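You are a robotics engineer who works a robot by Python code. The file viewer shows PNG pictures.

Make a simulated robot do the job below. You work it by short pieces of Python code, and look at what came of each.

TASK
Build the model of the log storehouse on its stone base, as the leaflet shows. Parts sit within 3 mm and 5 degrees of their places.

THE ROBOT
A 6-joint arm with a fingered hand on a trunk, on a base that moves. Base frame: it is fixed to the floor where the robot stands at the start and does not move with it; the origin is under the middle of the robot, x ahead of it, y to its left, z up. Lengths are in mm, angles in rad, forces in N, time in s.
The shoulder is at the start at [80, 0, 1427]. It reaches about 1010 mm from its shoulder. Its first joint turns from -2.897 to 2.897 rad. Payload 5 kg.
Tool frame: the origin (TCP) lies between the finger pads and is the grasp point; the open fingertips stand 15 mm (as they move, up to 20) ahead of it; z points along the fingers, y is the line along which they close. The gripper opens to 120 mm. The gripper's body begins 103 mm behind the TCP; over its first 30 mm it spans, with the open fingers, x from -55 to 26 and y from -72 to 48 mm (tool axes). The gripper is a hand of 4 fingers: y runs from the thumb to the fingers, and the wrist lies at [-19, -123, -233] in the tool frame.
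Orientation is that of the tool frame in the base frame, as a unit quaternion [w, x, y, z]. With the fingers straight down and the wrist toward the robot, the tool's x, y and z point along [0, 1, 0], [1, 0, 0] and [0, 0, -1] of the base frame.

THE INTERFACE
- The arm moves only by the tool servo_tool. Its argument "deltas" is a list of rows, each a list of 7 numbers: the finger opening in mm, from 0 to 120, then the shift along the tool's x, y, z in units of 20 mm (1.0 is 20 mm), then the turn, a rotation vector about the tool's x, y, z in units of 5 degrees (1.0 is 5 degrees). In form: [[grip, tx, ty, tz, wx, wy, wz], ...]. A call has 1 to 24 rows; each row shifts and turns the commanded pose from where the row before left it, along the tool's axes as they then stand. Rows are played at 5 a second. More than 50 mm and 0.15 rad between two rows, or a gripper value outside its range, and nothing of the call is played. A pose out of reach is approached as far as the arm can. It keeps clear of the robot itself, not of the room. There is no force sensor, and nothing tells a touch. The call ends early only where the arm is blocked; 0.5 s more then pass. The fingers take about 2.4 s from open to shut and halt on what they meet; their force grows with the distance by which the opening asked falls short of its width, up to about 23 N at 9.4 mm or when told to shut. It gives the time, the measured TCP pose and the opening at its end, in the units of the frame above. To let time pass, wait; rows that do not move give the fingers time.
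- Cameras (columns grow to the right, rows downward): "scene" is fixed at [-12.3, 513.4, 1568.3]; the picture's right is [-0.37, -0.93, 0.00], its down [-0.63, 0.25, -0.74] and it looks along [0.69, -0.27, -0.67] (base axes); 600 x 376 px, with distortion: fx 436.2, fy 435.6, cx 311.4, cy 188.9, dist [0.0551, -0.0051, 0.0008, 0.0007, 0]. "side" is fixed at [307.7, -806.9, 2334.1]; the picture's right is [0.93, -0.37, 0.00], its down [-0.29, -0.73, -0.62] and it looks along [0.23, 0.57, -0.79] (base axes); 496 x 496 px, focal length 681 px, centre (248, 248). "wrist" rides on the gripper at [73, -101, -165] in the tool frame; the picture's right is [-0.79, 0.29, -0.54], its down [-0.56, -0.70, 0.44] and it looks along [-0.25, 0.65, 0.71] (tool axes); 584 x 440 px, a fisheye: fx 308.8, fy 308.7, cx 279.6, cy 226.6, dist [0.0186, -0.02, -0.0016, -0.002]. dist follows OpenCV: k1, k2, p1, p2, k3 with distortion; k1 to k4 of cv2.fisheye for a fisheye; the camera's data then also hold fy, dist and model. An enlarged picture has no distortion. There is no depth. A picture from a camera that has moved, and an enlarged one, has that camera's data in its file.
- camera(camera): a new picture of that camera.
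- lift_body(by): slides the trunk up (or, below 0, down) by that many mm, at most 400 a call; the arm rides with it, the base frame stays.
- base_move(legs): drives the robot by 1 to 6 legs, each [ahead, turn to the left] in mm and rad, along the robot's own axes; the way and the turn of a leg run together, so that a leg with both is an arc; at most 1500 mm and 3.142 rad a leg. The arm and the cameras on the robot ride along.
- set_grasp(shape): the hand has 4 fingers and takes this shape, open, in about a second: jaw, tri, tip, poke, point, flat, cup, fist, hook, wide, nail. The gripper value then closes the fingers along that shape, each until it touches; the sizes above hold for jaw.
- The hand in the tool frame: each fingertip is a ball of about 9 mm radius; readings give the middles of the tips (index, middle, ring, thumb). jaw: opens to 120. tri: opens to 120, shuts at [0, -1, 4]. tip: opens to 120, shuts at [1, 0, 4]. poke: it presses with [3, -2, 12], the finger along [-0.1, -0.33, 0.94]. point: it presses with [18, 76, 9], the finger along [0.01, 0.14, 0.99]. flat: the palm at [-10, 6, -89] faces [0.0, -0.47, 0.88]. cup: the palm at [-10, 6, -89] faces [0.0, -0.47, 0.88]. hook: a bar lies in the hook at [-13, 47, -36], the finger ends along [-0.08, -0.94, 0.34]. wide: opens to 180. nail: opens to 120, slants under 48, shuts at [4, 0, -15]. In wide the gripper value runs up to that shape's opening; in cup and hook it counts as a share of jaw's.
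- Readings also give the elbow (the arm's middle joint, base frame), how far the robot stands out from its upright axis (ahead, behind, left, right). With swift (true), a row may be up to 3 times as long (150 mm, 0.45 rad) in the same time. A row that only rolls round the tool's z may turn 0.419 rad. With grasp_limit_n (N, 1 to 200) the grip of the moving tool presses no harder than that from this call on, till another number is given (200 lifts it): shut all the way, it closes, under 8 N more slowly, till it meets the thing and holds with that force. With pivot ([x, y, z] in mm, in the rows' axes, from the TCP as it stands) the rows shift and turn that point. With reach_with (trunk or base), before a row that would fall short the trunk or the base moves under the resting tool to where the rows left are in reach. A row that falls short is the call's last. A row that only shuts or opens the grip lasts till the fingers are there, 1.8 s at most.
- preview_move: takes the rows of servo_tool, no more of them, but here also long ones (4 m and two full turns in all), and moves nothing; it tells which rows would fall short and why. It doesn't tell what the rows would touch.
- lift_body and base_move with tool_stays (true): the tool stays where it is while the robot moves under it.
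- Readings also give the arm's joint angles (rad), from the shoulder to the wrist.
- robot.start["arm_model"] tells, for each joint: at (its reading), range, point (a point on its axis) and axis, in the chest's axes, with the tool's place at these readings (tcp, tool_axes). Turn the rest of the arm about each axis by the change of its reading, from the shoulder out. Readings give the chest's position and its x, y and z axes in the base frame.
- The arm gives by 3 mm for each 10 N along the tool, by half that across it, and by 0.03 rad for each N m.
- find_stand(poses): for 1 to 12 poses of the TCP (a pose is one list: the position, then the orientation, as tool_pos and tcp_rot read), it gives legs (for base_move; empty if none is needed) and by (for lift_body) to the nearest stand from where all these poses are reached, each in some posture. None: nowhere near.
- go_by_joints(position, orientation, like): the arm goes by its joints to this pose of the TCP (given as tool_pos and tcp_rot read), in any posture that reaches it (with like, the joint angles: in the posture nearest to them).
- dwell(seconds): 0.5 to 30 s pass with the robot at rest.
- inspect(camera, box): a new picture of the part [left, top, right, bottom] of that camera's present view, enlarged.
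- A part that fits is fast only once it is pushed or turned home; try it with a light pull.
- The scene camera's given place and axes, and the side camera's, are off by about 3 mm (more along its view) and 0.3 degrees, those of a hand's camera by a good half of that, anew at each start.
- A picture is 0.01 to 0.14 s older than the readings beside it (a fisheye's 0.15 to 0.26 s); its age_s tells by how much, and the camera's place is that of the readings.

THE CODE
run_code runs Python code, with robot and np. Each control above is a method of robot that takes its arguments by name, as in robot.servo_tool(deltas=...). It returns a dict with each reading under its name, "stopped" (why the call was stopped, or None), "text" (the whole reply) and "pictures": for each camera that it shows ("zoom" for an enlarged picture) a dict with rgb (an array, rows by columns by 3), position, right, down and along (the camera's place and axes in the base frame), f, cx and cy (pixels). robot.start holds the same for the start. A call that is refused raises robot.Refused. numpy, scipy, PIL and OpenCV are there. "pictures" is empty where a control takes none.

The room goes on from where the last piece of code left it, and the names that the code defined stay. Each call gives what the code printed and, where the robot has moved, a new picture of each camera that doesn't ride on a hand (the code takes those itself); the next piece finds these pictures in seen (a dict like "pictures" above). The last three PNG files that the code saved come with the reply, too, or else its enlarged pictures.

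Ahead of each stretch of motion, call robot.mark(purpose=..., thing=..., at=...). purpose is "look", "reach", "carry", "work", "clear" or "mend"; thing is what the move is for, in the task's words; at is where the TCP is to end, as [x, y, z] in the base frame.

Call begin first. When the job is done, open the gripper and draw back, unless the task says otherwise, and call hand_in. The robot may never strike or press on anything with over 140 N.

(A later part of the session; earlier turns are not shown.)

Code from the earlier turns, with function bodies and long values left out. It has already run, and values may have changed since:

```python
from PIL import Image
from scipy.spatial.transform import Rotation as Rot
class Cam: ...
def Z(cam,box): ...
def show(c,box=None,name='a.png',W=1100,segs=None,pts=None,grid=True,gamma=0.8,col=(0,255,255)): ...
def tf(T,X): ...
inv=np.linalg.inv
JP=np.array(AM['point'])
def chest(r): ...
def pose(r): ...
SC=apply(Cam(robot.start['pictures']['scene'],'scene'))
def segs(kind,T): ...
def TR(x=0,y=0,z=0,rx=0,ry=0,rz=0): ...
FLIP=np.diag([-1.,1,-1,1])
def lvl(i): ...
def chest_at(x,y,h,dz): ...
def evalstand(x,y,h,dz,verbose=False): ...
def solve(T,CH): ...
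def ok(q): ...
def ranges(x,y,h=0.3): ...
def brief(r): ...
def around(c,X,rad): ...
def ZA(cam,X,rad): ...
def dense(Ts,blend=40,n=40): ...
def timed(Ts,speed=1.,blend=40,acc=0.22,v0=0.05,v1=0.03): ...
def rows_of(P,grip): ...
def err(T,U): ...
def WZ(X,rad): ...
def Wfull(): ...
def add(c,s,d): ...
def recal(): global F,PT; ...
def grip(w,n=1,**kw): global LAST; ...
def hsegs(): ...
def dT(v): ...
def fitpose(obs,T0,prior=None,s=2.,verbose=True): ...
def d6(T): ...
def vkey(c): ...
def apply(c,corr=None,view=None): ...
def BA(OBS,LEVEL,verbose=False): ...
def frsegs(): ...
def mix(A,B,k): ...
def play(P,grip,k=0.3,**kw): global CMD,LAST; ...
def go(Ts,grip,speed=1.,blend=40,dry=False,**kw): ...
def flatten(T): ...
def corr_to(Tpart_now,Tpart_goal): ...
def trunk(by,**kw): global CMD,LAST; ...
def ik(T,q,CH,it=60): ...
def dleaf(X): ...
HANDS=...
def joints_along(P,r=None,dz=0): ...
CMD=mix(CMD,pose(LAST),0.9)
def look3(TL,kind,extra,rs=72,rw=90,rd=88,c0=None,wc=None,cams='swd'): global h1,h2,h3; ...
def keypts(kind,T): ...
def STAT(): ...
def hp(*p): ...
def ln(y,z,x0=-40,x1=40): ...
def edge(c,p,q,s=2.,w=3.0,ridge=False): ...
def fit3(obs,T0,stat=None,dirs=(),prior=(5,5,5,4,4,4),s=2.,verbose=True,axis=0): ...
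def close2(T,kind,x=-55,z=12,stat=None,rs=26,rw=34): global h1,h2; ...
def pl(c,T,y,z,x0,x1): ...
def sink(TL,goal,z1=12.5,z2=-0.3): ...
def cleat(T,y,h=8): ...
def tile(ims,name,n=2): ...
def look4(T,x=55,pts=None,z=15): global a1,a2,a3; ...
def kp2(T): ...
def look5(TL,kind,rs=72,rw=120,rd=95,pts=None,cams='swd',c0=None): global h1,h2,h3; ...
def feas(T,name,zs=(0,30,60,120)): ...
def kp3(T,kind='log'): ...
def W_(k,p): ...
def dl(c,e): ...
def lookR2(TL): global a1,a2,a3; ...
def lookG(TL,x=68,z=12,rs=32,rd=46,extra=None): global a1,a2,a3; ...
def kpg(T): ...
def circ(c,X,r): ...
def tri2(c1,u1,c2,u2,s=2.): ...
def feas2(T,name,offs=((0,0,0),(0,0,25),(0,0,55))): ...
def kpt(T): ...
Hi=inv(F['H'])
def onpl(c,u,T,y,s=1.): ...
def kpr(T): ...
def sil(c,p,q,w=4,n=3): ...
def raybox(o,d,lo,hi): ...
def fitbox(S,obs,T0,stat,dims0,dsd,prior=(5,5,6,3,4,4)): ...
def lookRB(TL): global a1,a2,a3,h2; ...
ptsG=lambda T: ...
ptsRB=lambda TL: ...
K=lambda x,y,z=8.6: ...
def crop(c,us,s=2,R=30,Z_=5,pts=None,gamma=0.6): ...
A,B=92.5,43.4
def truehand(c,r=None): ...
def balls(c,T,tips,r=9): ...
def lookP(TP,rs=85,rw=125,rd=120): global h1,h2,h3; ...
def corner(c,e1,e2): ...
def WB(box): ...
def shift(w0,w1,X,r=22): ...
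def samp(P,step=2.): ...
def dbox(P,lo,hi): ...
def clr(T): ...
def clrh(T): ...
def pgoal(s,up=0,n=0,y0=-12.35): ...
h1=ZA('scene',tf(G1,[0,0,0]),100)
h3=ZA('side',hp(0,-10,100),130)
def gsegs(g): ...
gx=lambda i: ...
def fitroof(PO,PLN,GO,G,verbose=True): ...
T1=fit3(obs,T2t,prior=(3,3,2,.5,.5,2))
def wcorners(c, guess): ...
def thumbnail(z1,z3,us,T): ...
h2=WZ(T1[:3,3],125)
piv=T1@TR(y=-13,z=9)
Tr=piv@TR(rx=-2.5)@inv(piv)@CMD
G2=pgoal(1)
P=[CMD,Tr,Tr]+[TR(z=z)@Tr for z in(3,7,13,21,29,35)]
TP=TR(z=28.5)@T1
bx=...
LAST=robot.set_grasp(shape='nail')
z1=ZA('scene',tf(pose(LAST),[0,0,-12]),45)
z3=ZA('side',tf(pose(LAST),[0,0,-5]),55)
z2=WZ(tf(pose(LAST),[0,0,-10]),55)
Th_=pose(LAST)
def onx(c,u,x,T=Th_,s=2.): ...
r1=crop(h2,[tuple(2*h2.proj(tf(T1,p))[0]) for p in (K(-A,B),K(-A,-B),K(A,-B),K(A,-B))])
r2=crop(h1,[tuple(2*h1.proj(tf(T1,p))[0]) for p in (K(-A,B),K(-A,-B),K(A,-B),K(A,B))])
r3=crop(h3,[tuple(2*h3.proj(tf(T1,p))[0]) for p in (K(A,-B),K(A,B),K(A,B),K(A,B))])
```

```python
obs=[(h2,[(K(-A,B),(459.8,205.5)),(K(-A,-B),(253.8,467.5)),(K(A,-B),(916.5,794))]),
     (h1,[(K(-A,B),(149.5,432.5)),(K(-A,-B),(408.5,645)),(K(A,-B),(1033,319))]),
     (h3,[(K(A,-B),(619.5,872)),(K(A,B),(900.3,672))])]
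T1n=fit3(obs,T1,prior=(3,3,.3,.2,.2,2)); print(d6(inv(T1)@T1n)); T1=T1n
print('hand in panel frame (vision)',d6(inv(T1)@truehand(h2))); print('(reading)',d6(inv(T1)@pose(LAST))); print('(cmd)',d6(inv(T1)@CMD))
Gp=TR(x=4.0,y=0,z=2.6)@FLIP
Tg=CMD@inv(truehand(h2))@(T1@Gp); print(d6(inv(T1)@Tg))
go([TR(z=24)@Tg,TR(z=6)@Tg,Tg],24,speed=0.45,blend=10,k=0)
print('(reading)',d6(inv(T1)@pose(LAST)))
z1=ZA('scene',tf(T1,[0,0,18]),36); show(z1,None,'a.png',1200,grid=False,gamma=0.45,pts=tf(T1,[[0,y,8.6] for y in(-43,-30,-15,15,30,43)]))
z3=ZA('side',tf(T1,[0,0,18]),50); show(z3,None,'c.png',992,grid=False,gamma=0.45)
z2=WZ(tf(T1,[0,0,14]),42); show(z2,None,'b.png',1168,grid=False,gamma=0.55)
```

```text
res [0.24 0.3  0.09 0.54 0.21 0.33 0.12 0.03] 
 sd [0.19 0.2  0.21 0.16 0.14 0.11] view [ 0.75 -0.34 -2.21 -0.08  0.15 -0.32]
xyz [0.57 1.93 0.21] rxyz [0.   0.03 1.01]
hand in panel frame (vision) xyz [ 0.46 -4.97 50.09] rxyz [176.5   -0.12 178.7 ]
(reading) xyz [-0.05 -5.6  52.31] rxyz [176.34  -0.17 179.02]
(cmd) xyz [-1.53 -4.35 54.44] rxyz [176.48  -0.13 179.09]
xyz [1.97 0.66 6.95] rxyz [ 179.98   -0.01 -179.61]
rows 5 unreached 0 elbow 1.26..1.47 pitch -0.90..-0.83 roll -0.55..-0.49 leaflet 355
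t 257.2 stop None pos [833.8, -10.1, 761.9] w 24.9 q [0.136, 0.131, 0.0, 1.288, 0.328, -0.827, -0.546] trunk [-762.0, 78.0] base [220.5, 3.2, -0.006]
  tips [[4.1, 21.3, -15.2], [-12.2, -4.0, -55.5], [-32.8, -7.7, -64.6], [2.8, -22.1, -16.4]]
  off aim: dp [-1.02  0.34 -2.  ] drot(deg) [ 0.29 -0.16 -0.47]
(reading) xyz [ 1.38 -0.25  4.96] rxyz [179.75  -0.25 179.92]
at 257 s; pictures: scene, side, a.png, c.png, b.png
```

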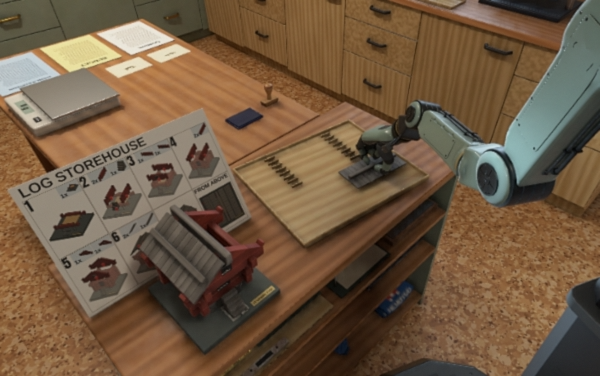

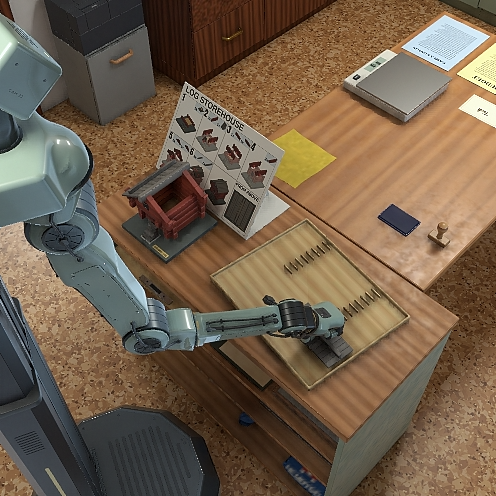

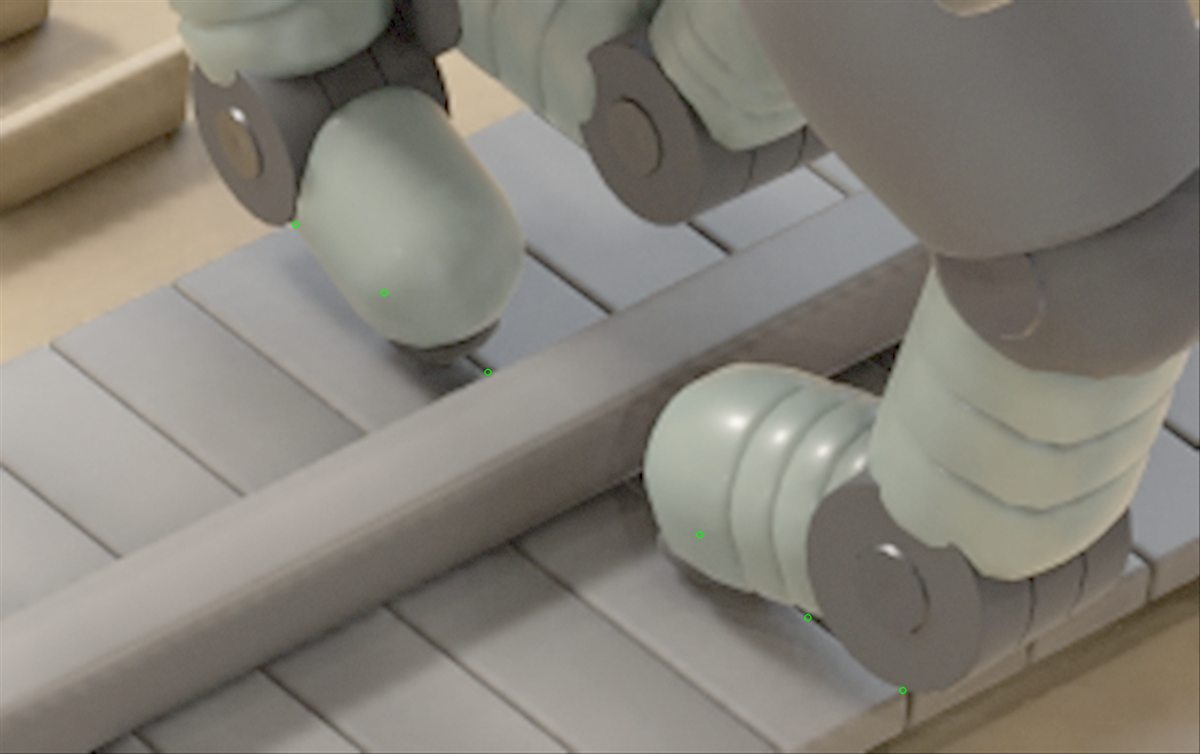

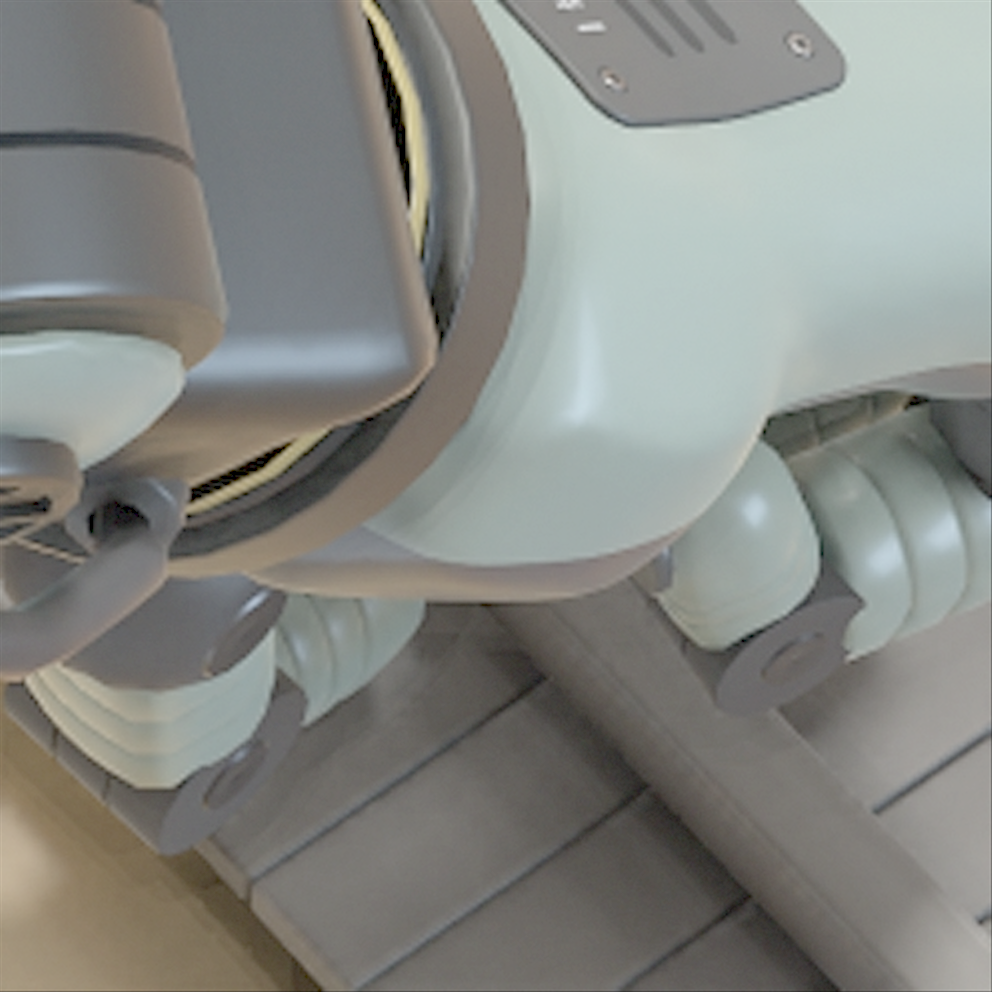

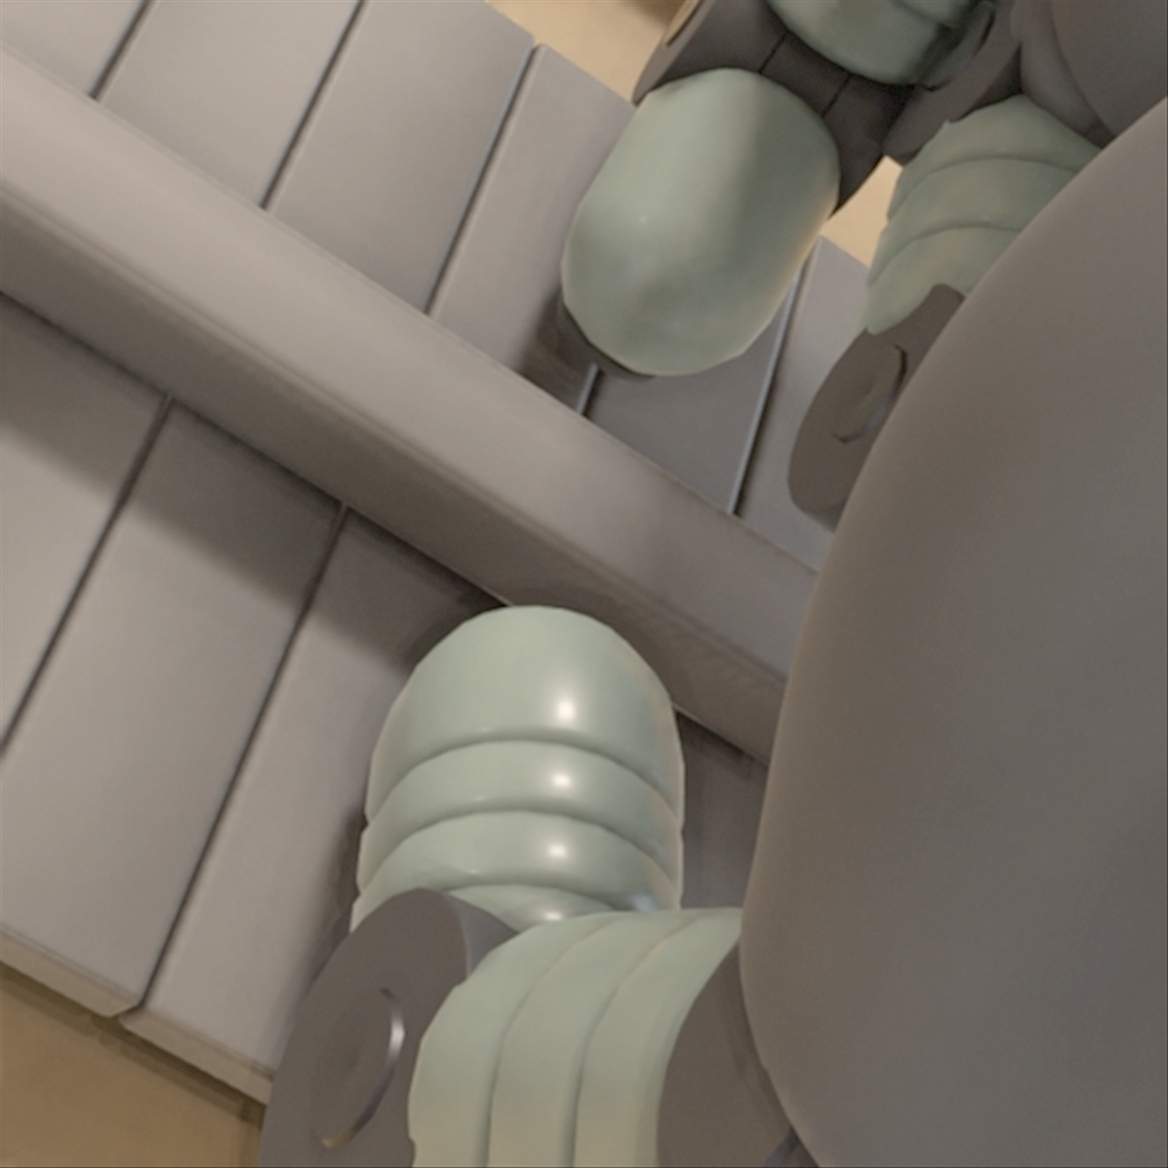

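```python
bx1=np.array(around(apply(SC),tf(T1,[0,0,18]),32)); m=(bx1[0]+bx1[2])/2; k=(bx1[3]-bx1[1])*600/377/2; bx1[0],bx1[2]=m-k,m+k
s0=apply(Z('scene',bx1))
Tg=TR(z=-2.6)@CMD
play([CMD,Tg],24,k=0); print('(reading)',d6(inv(T1)@pose(LAST)))
s1=apply(Z('scene',bx1))
grip(0,grasp_limit_n=5); print('(reading)',d6(inv(T1)@pose(LAST)))
LAST=robot.dwell(seconds=0.6); brief(LAST)
s2=apply(Z('scene',bx1))
Image.fromarray(np.vstack([show(s,None,None,800,grid=False,gamma=0.45) for s in(s0,s1,s2)])).save('a.png')
z2=WZ(tf(T1,[0,0,14]),42); show(z2,None,'b.png',1168,grid=False,gamma=0.55)
h2=WZ(T1[:3,3],125); show(h2,None,'c.png',1168,grid=False,pts=keypts('panel',T1),gamma=0.7)
```

```text
t 257.6 stop None pos [834.7, -10.7, 760.9] w 24.9 q [0.136, 0.131, 0.0, 1.281, 0.33, -0.82, -0.548] trunk [-762.0, 78.0] base [220.5, 3.2, -0.006]
  tips [[4.1, 21.3, -15.2], [-12.2, -4.0, -55.5], [-32.8, -7.7, -64.6], [2.8, -22.1, -16.4]]
  off aim: dp [-0.12 -0.26 -0.4 ] drot(deg) [ 0.29 -0.16 -0.47]
(reading) xyz [2.18 0.46 3.95] rxyz [179.75  -0.25 179.92]
t 259.3 stop None pos [834.6, -10.8, 760.8] w 6.9 q [0.136, 0.131, 0.0, 1.281, 0.33, -0.82, -0.548] trunk [-762.0, 78.0] base [220.5, 3.2, -0.006]
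  tips [[4.9, 10.6, -15.6], [-10.5, -4.9, -63.3], [-32.4, -7.1, -72.5], [2.4, -15.7, -15.1]]
(reading) xyz [2.25 0.34 3.86] rxyz [179.59  -0.23 179.92]
t 259.9 stop None pos [834.7, -10.8, 760.8] w 7.0 q [0.136, 0.131, 0.0, 1.281, 0.33, -0.82, -0.548] trunk [-762.0, 78.0] base [220.5, 3.2, -0.006]
  tips [[4.9, 10.6, -15.6], [-11.3, -4.5, -66.8], [-33.2, -6.0, -75.6], [2.4, -15.7, -15.1]]
at 260 s; pictures: scene, side, a.png, b.png, c.png
```

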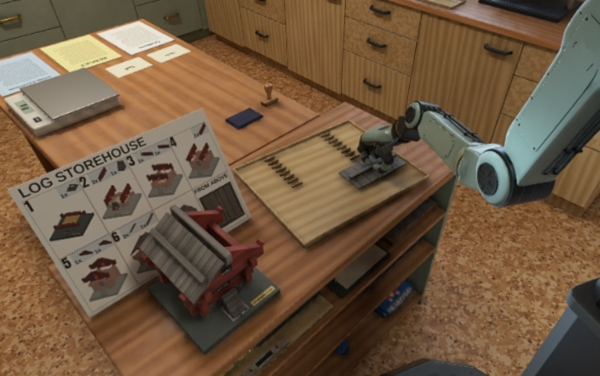

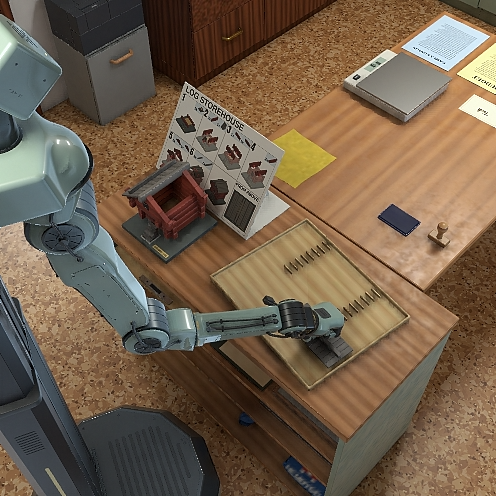

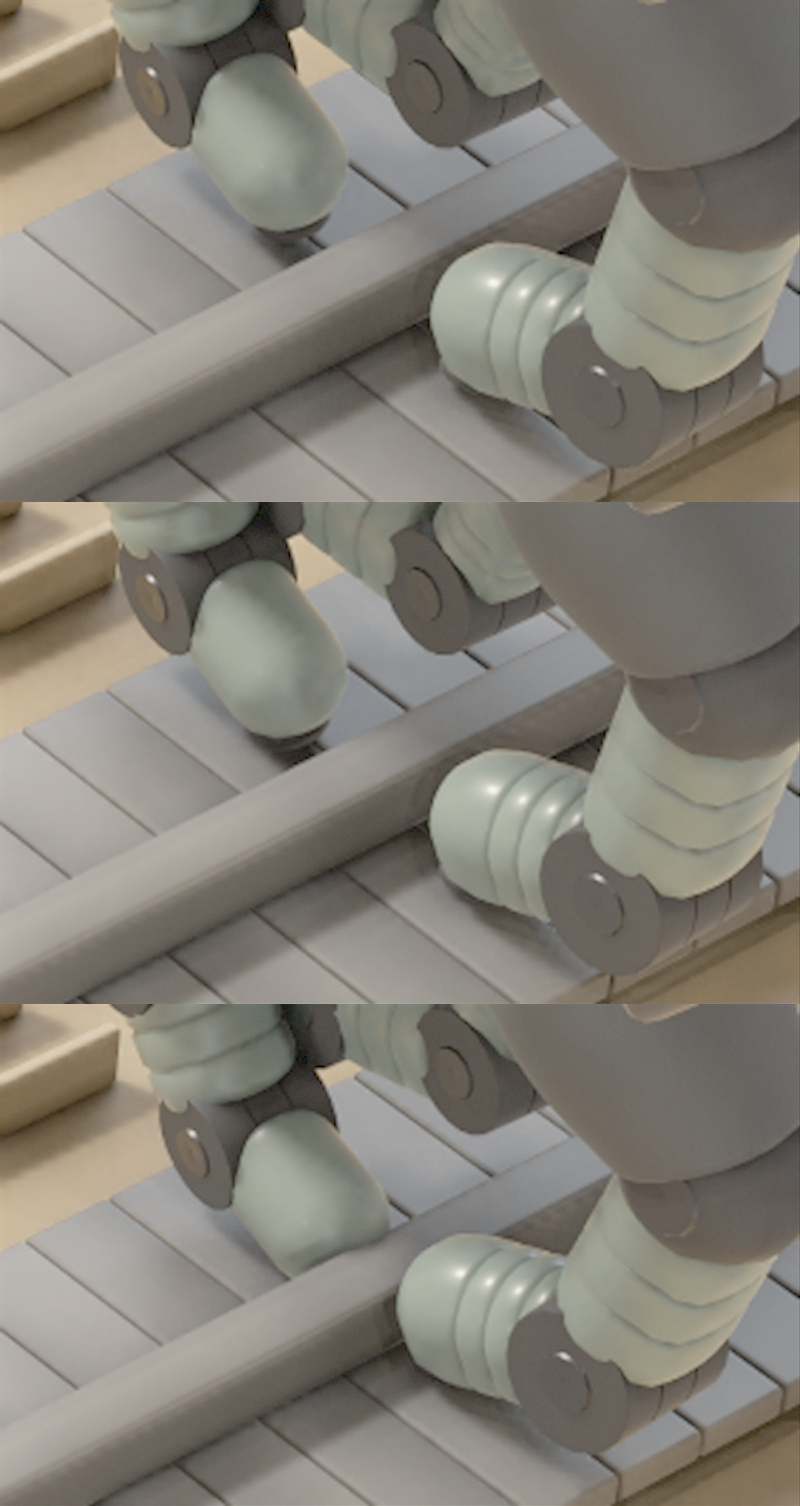

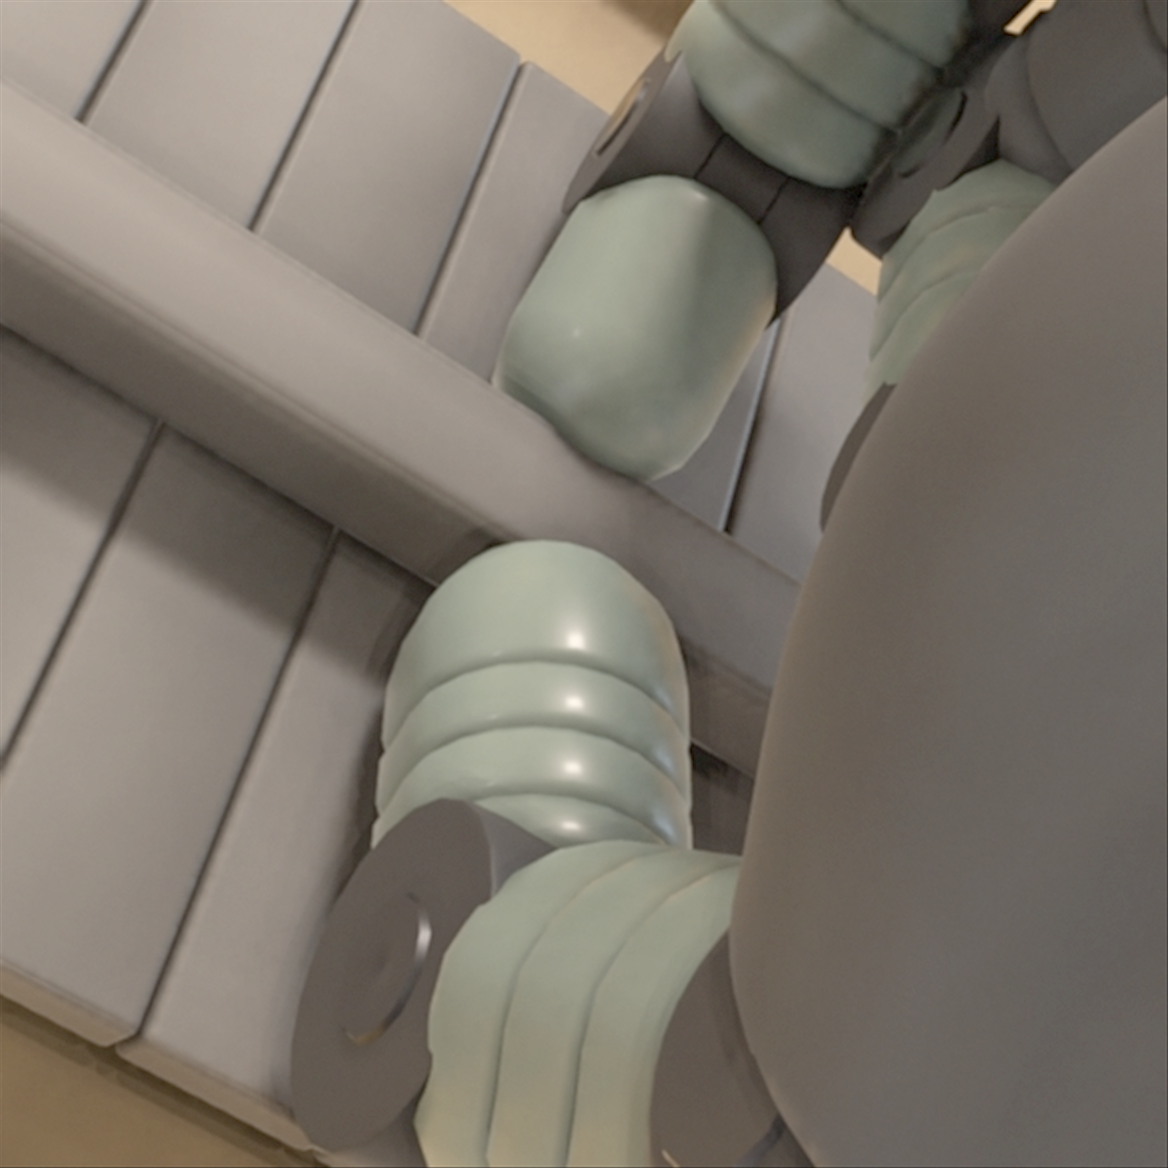

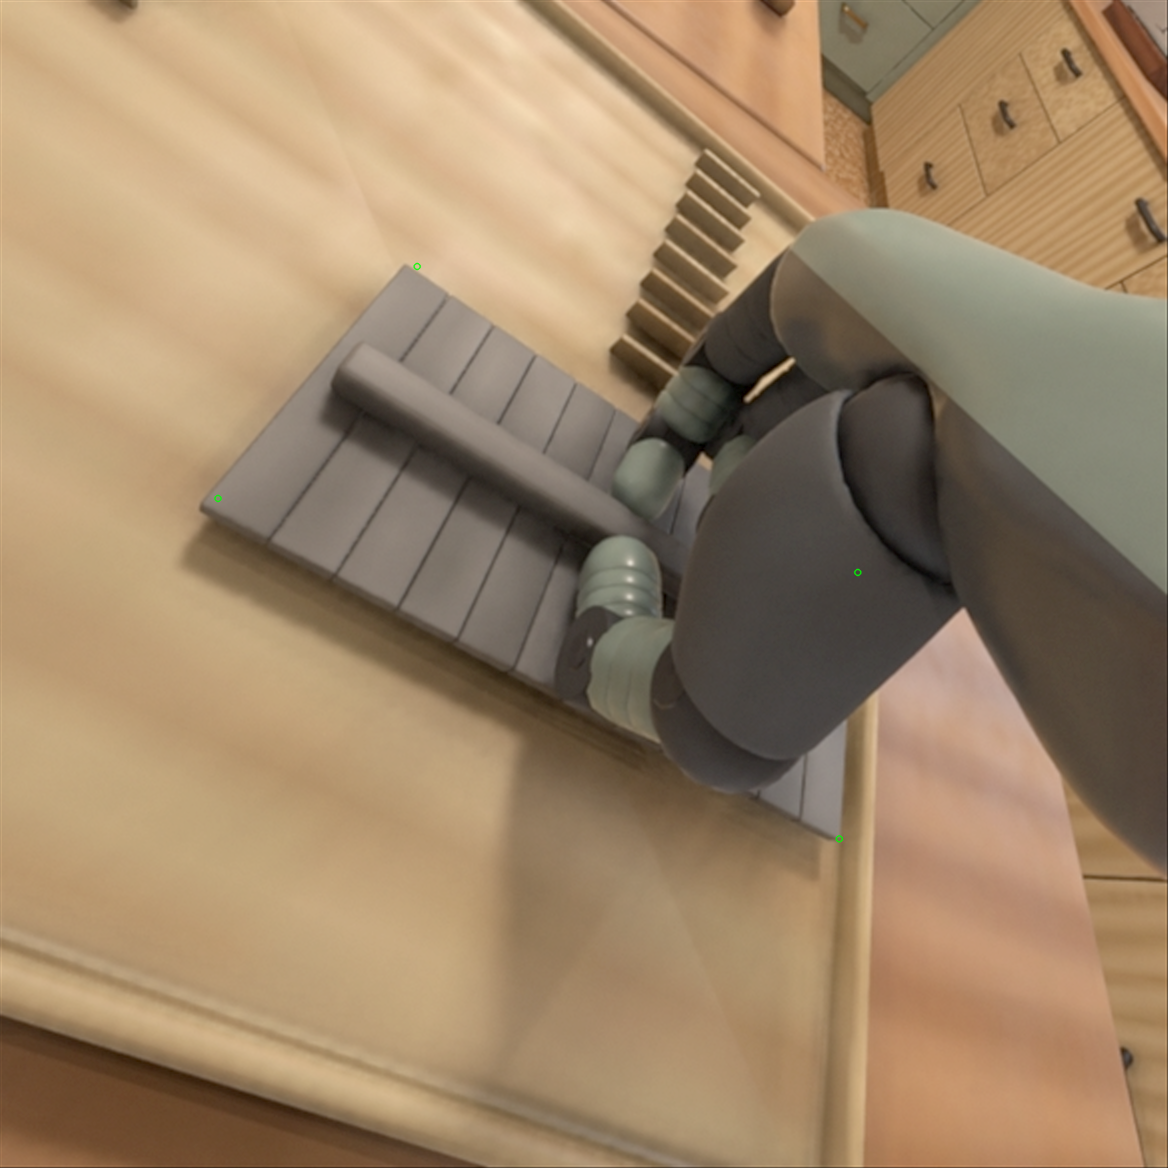

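```python
bx=np.clip(around(apply(Cam(robot.camera(camera='wrist')['pictures']['wrist'],'wrist')),tf(T1,[-45,-5,8]),70),0,[584,440,584,440]); w0=WB(bx)
U=w0.proj(tf(T1,[[-87,-1.5,18],[-77,41,8.6],[-77,-42,8.6],[-31,-7,10]]))
robot.mark(purpose='carry',thing='right roof panel',at=[float(v) for v in (G2@inv(T1)@pose(LAST))[:3,3]])
play([CMD]+[TR(z=z)@CMD for z in(4,11,19,26)],0,k=0)
w1=WB(bx); print(w0.f/190,'px/mm'); print(shift(w0,w1,U,r=14))
TP=TR(z=24)@T1
lookP(TP)
```

```text
t 261.0 stop None pos [835.0, -10.7, 787.8] w 6.9 q [0.14, 0.115, 0.0, 1.379, 0.309, -0.899, -0.518] trunk [-762.0, 78.0] base [220.5, 3.2, -0.006]
  tips [[4.9, 10.6, -15.6], [-10.9, -4.7, -67.9], [-33.2, -6.0, -75.6], [2.4, -15.7, -15.1]]
  off aim: dp [ 0.18 -0.26  0.5 ] drot(deg) [ 0.31 -0.32 -0.47]
3.3689473684210527 px/mm
[[-2.79  3.98  0.99]
 [-5.22  2.39  0.98]
 [ 0.25  6.38  0.98]
 [ 0.16  1.83  0.97]]
at 261 s; pictures: scene, side, b.png, a.png, c.png
```

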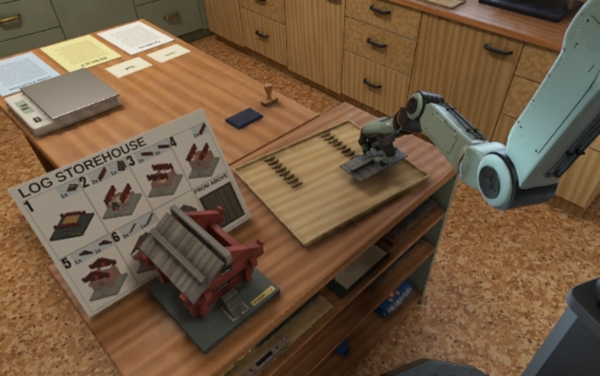

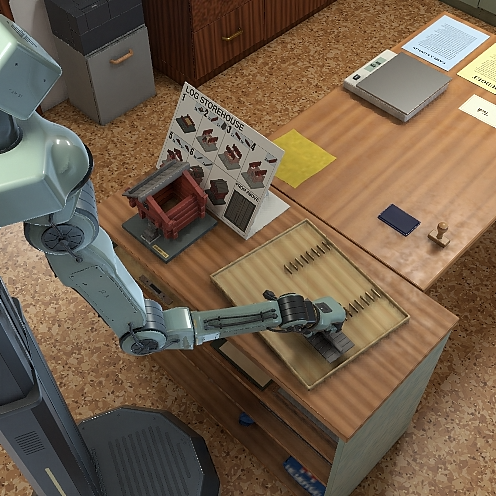

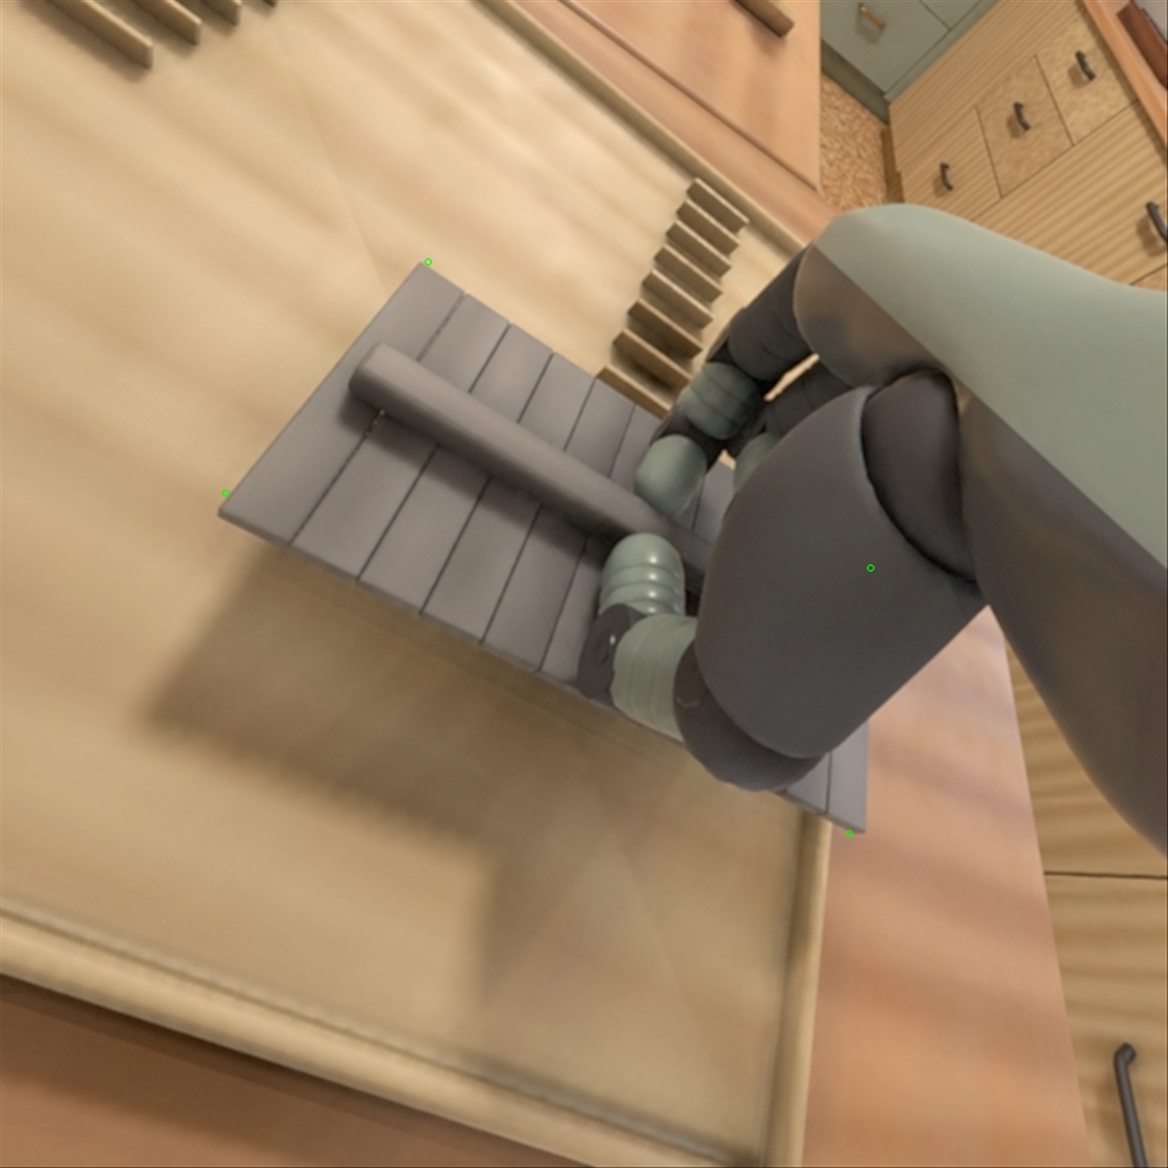

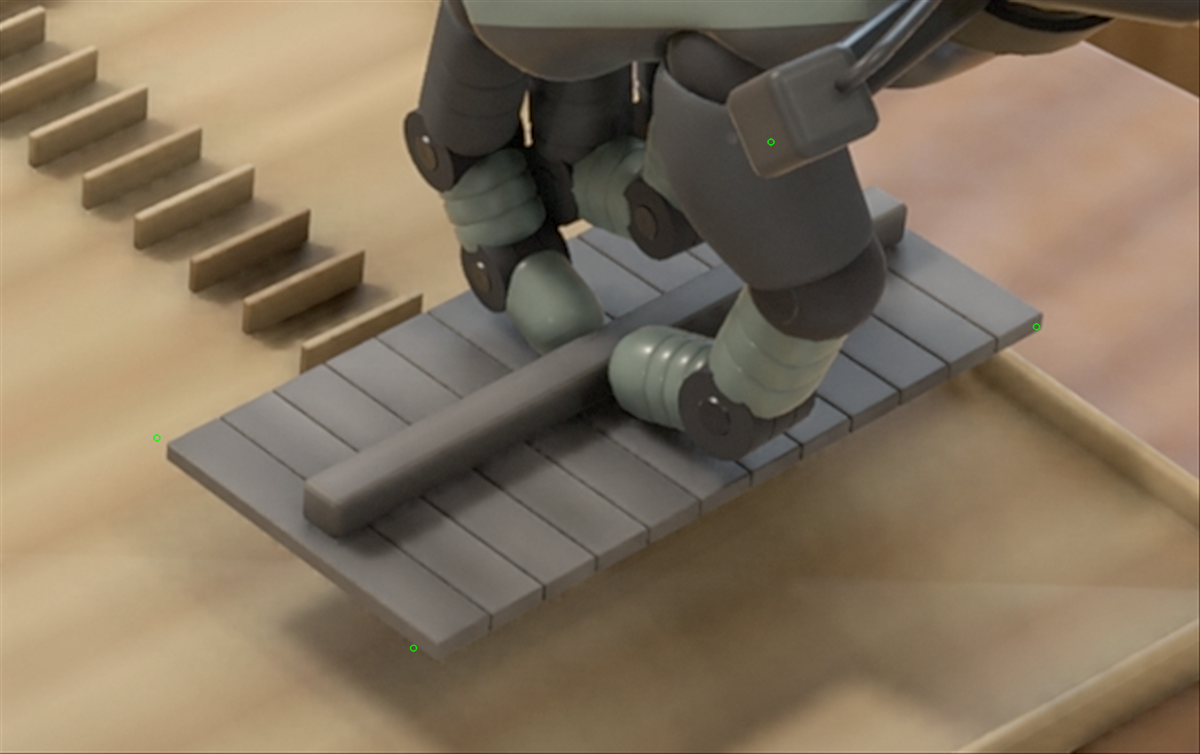

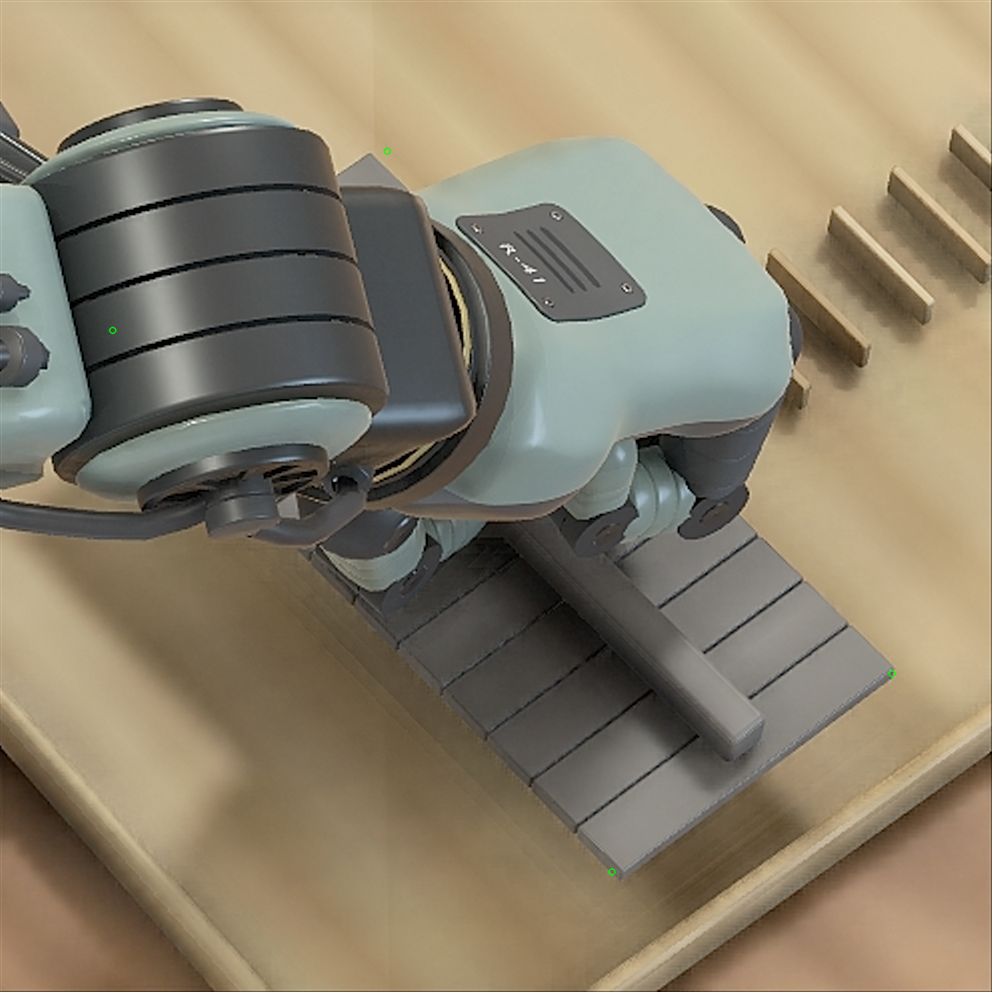

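```python
r1=crop(h2,[(421,262),(220,510),(865,830),(865,830)]); r2=crop(h1,[(167,443),(440,647),(1042,315),(872,190)]); r3=crop(h3,[(621,873),(893,670),(372,155),(372,155)])
Image.fromarray(np.vstack([r1,r2,r3])).save('a.png')
```

```text
at 261 s; pictures: a.png
```

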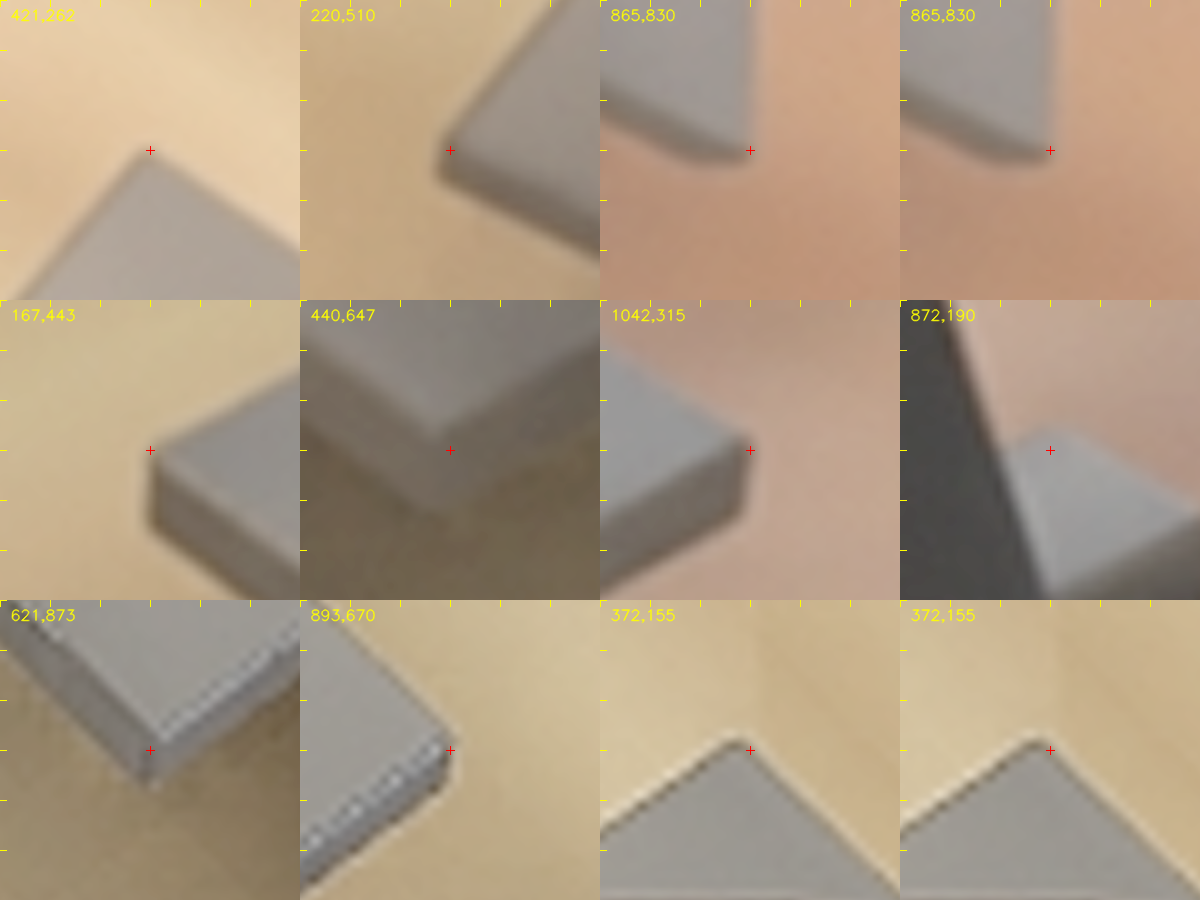

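```python
obs=[(h2,[(K(-A,B),(420,261.5)),(K(-A,-B),(218,509)),(K(A,-B),(865.5,830.5))]),
     (h1,[(K(-A,B),(166.5,443.5)),(K(-A,-B),(438,644.5)),(K(A,-B),(1043,312.5))]),
     (h3,[(K(A,-B),(623,872)),(K(A,B),(894.3,668)),(K(-A,B),(370,152))])]
T2=fit3(obs,TP,prior=(5,5,6,4,4,4)); print('panel vs expected',d6(inv(TP)@T2)); print('world',d6(T2))
print('hand in panel frame (vision)',d6(inv(T2)@truehand(h2))); print('cmd',d6(inv(T2)@CMD))
INH=inv(CMD)@T2; HELD=('panel',INH); Iv=inv(INH); INHv=inv(truehand(h2))@T2
HANDS_tri=HANDS.copy()
HANDS=np.array([[4.9,10.6,-15.6,10],[4,30,-22,11.5],[6,42,-48,12],[-11,18,-40,12],[-34,18,-45,12],[9,38,-85,16],[-36,38,-85,16],[2.4,-15.7,-15.1,11],[2,-44,-25,13],[5,-58,-64,22],[-15,-20,-125,45],[-19,-80,-180,50],[-19,-123,-233,65],[73,-101,-165,25]])
L1_=TR(805,80,T2[2,3]+10,rz=-55); L2_=TR(765,185,T2[2,3]+18,rz=-25)
way1=[w@Iv for w in (L1_,L2_)]
P=go(way1,0,speed=0.6,dry=True)
for T in P: print(np.round((T@INH)[:3,3],0),np.round(tf(Hi,(T@INH)[:3,3]),0), 'clr %.0f leaf %.0f'%(clr(T@INH),dleaf(segs('panel',T@INH).reshape(-1,3)).min()), Rot.from_matrix((T@INH)[:3,:3]).as_euler('xyz',degrees=True).round(0))
for n in(0,10): print(n,'hand clr',clrh(pgoal(1,up=1.5,n=n)@Iv),solve(pgoal(1,n=n)@Iv,chest(LAST)))
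```

```text
res [0.15 0.21 0.12 0.6  0.09 0.51 0.24 0.3  0.63] 
 sd [0.18 0.2  0.27 0.28 0.16 0.1 ] view [ 0.21 -0.45 -1.87  0.08  0.03 -0.1 ]
panel vs expected xyz [ 0.79 -2.04  2.13] rxyz [-0.77  0.37  1.89]
world xyz [831.94  -9.98 783.06] rxyz [ -0.36   0.18 -73.65]
hand in panel frame (vision) xyz [2.04 2.78 2.89] rxyz [178.82   0.02 177.93]
cmd xyz [1.24 2.6  4.26] rxyz [179.2    0.34 178.5 ]
Traceback (most recent call last):
  File "code195", line 11, in <module>
    P=go(way1,0,speed=0.6,dry=True)
  File "code37", line 15, in go
    P=timed([CMD]+list(Ts),speed,blend); Q=joints_along(P)
                                           ~~~~~~~~~~~~^^^
  File "code47", line 5, in joints_along
    q=solve(T,CH)
  File "code21", line 5, in solve
    if np.linalg.norm(w-JP[1])>L1_+L2_: return None
       ^^^^^^^^^^^^^^^^^^^^^^^^^^^^^^^
ValueError: The truth value of an array with more than one element is ambiguous. Use a.any() or a.all()
at 261 s; pictures: none, as the robot has not moved
```

```python
L1_=np.linalg.norm(JP[3]-JP[1]); L2_=np.linalg.norm(JP[5]-JP[3]); print(L1_,L2_)
Wp1=TR(805,85,T2[2,3]+10,rz=-53); Wp2=TR(765,190,T2[2,3]+18,rz=-28)
way1=[w@Iv for w in (Wp1,Wp2)]
P=go(way1,0,speed=0.6,dry=True)
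for T in P: print(np.round((T@INH)[:3,3],0),np.round(tf(Hi,(T@INH)[:3,3]),0), 'clr %.0f leaf %.0f'%(clr(T@INH),dleaf(segs('panel',T@INH).reshape(-1,3)).min()), Rot.from_matrix((T@INH)[:3,:3]).as_euler('xyz',degrees=True).round(0))
for n in(0,10): print(n,'hand clr',clrh(pgoal(1,up=1.5,n=n)@Iv),solve(pgoal(1,n=n)@Iv,chest(LAST)))
c=apply(Cam(robot.camera(camera='side')['pictures']['side'],'side')); show(c,[180,180,420,420],'c.png',960,grid=False,segs=[s for T in P[::3]+[P[-1]] for s in segs('panel',TR(z=757-(T@INH)[2,3])@T@INH)[:12]])
```

```text
408.9602547925654 342.0774766043506
rows 13 unreached 0 elbow 1.35..1.41 pitch -1.14..-0.90 roll -1.01..-0.52 leaflet 135
[832. -10. 783.] [572.  -1. -23.] clr 388 leaf 292 [ -0.   0. -74.]
[830.  -4. 784.] [565.  -0. -22.] clr 383 leaf 285 [ -0.   0. -72.]
[826.  10. 785.] [551.   2. -21.] clr 370 leaf 269 [ -0.   0. -69.]
[820.  30. 787.] [530.   4. -18.] clr 349 leaf 246 [ -0.   0. -65.]
[814.  52. 790.] [508.   8. -16.] clr 325 leaf 224 [ -0.   0. -60.]
[808.  72. 792.] [487.  10. -14.] clr 301 leaf 204 [ -0.   0. -56.]
[802.  93. 794.] [465.  12. -12.] clr 278 leaf 186 [ -0.   0. -51.]
[794. 113. 795.] [444.  14. -11.] clr 257 leaf 170 [ -0.   0. -46.]
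[787. 132. 797.] [424.  15.  -9.] clr 237 leaf 157 [ -0.   0. -42.]
[780. 151. 798.] [403.  16.  -8.] clr 219 leaf 147 [ -0.   0. -37.]
[774. 167. 799.] [386.  17.  -6.] clr 204 leaf 141 [ -0.   0. -33.]
[769. 179. 800.] [373.  17.  -6.] clr 194 leaf 137 [ -0.   0. -31.]
[766. 187. 801.] [365.  18.  -5.] clr 188 leaf 136 [ -0.   0. -29.]
[765. 190. 801.] [362.  18.  -5.] clr 185 leaf 135 [  0.   0. -28.]
0 hand clr 13.380287347586005 [-0.56  0.32  0.    1.16  1.26 -1.4  -1.59]
10 hand clr 19.674602549890306 [-0.55  0.31  0.    1.2   1.25 -1.42 -1.57]
at 261 s; pictures: c.png
```

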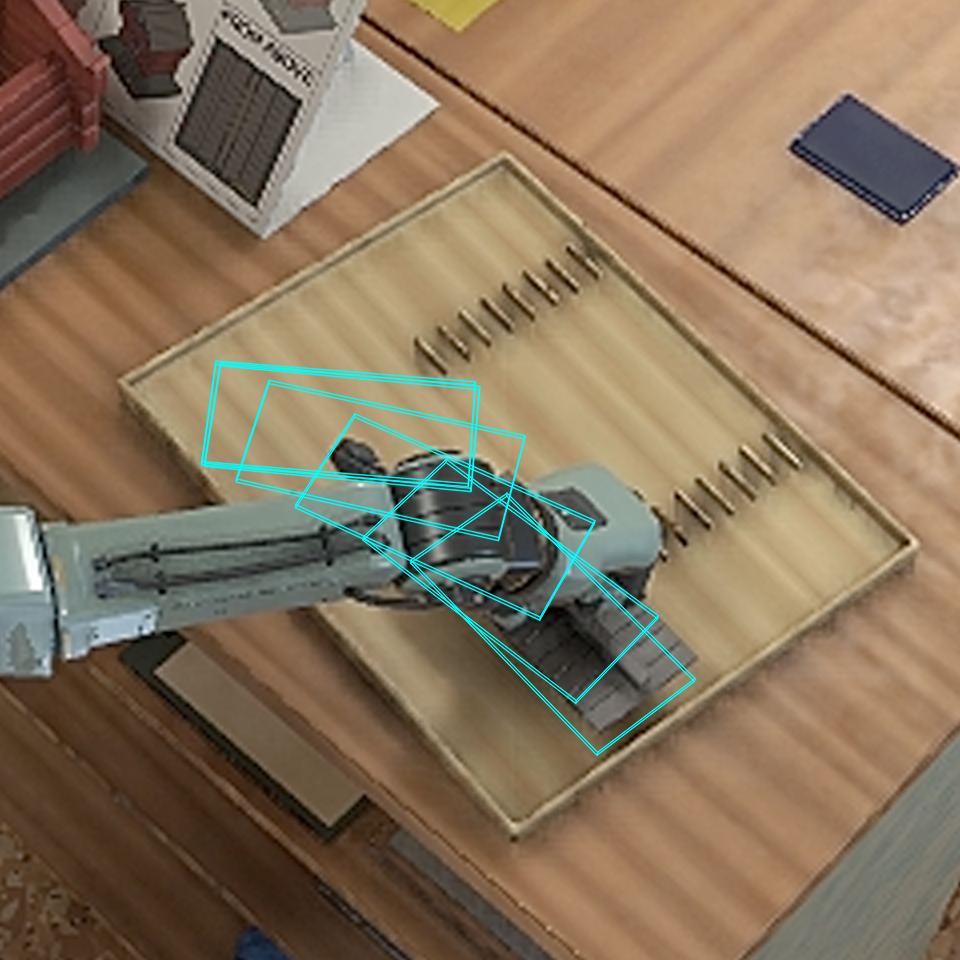

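```python
w0=WB(bx); U=w0.proj(tf(T2,[[-87,-1.5,18],[-77,30,8.6],[-77,-30,8.6],[-46,-7,10],[-31,-7,10],[-31,16,8.6]]))
go(way1,0,speed=0.6)
w1=WB(bx); print(shift(w0,w1,U,r=14))
Image.fromarray(np.hstack([show(w,None,None,800,grid=False,gamma=0.6) for w in(w0,w1)])).save('b.png')
```

```text
rows 13 unreached 0 elbow 1.35..1.41 pitch -1.14..-0.90 roll -1.01..-0.52 leaflet 135
t 264.0 stop None pos [766.3, 192.3, 805.2] w 6.9 q [-0.183, 0.119, 0.0, 1.429, 0.541, -1.145, -1.009] trunk [-762.0, 78.0] base [220.5, 3.2, -0.006]
  tips [[4.9, 10.6, -15.6], [-10.9, -4.7, -67.9], [-33.2, -6.0, -75.6], [2.4, -15.7, -15.1]]
  off aim: dp [-1.01  0.59 -0.12] drot(deg) [-0.01 -0.04  0.18]
[[-3.45  2.77  0.73]
 [ 3.17 -2.78  0.83]
 [ 7.91 -9.05  0.9 ]
 [ 0.06 -0.27  0.94]
 [-0.09 -0.44  0.96]
 [ 0.27 -0.86  0.85]]
at 264 s; pictures: scene, side, b.png
```

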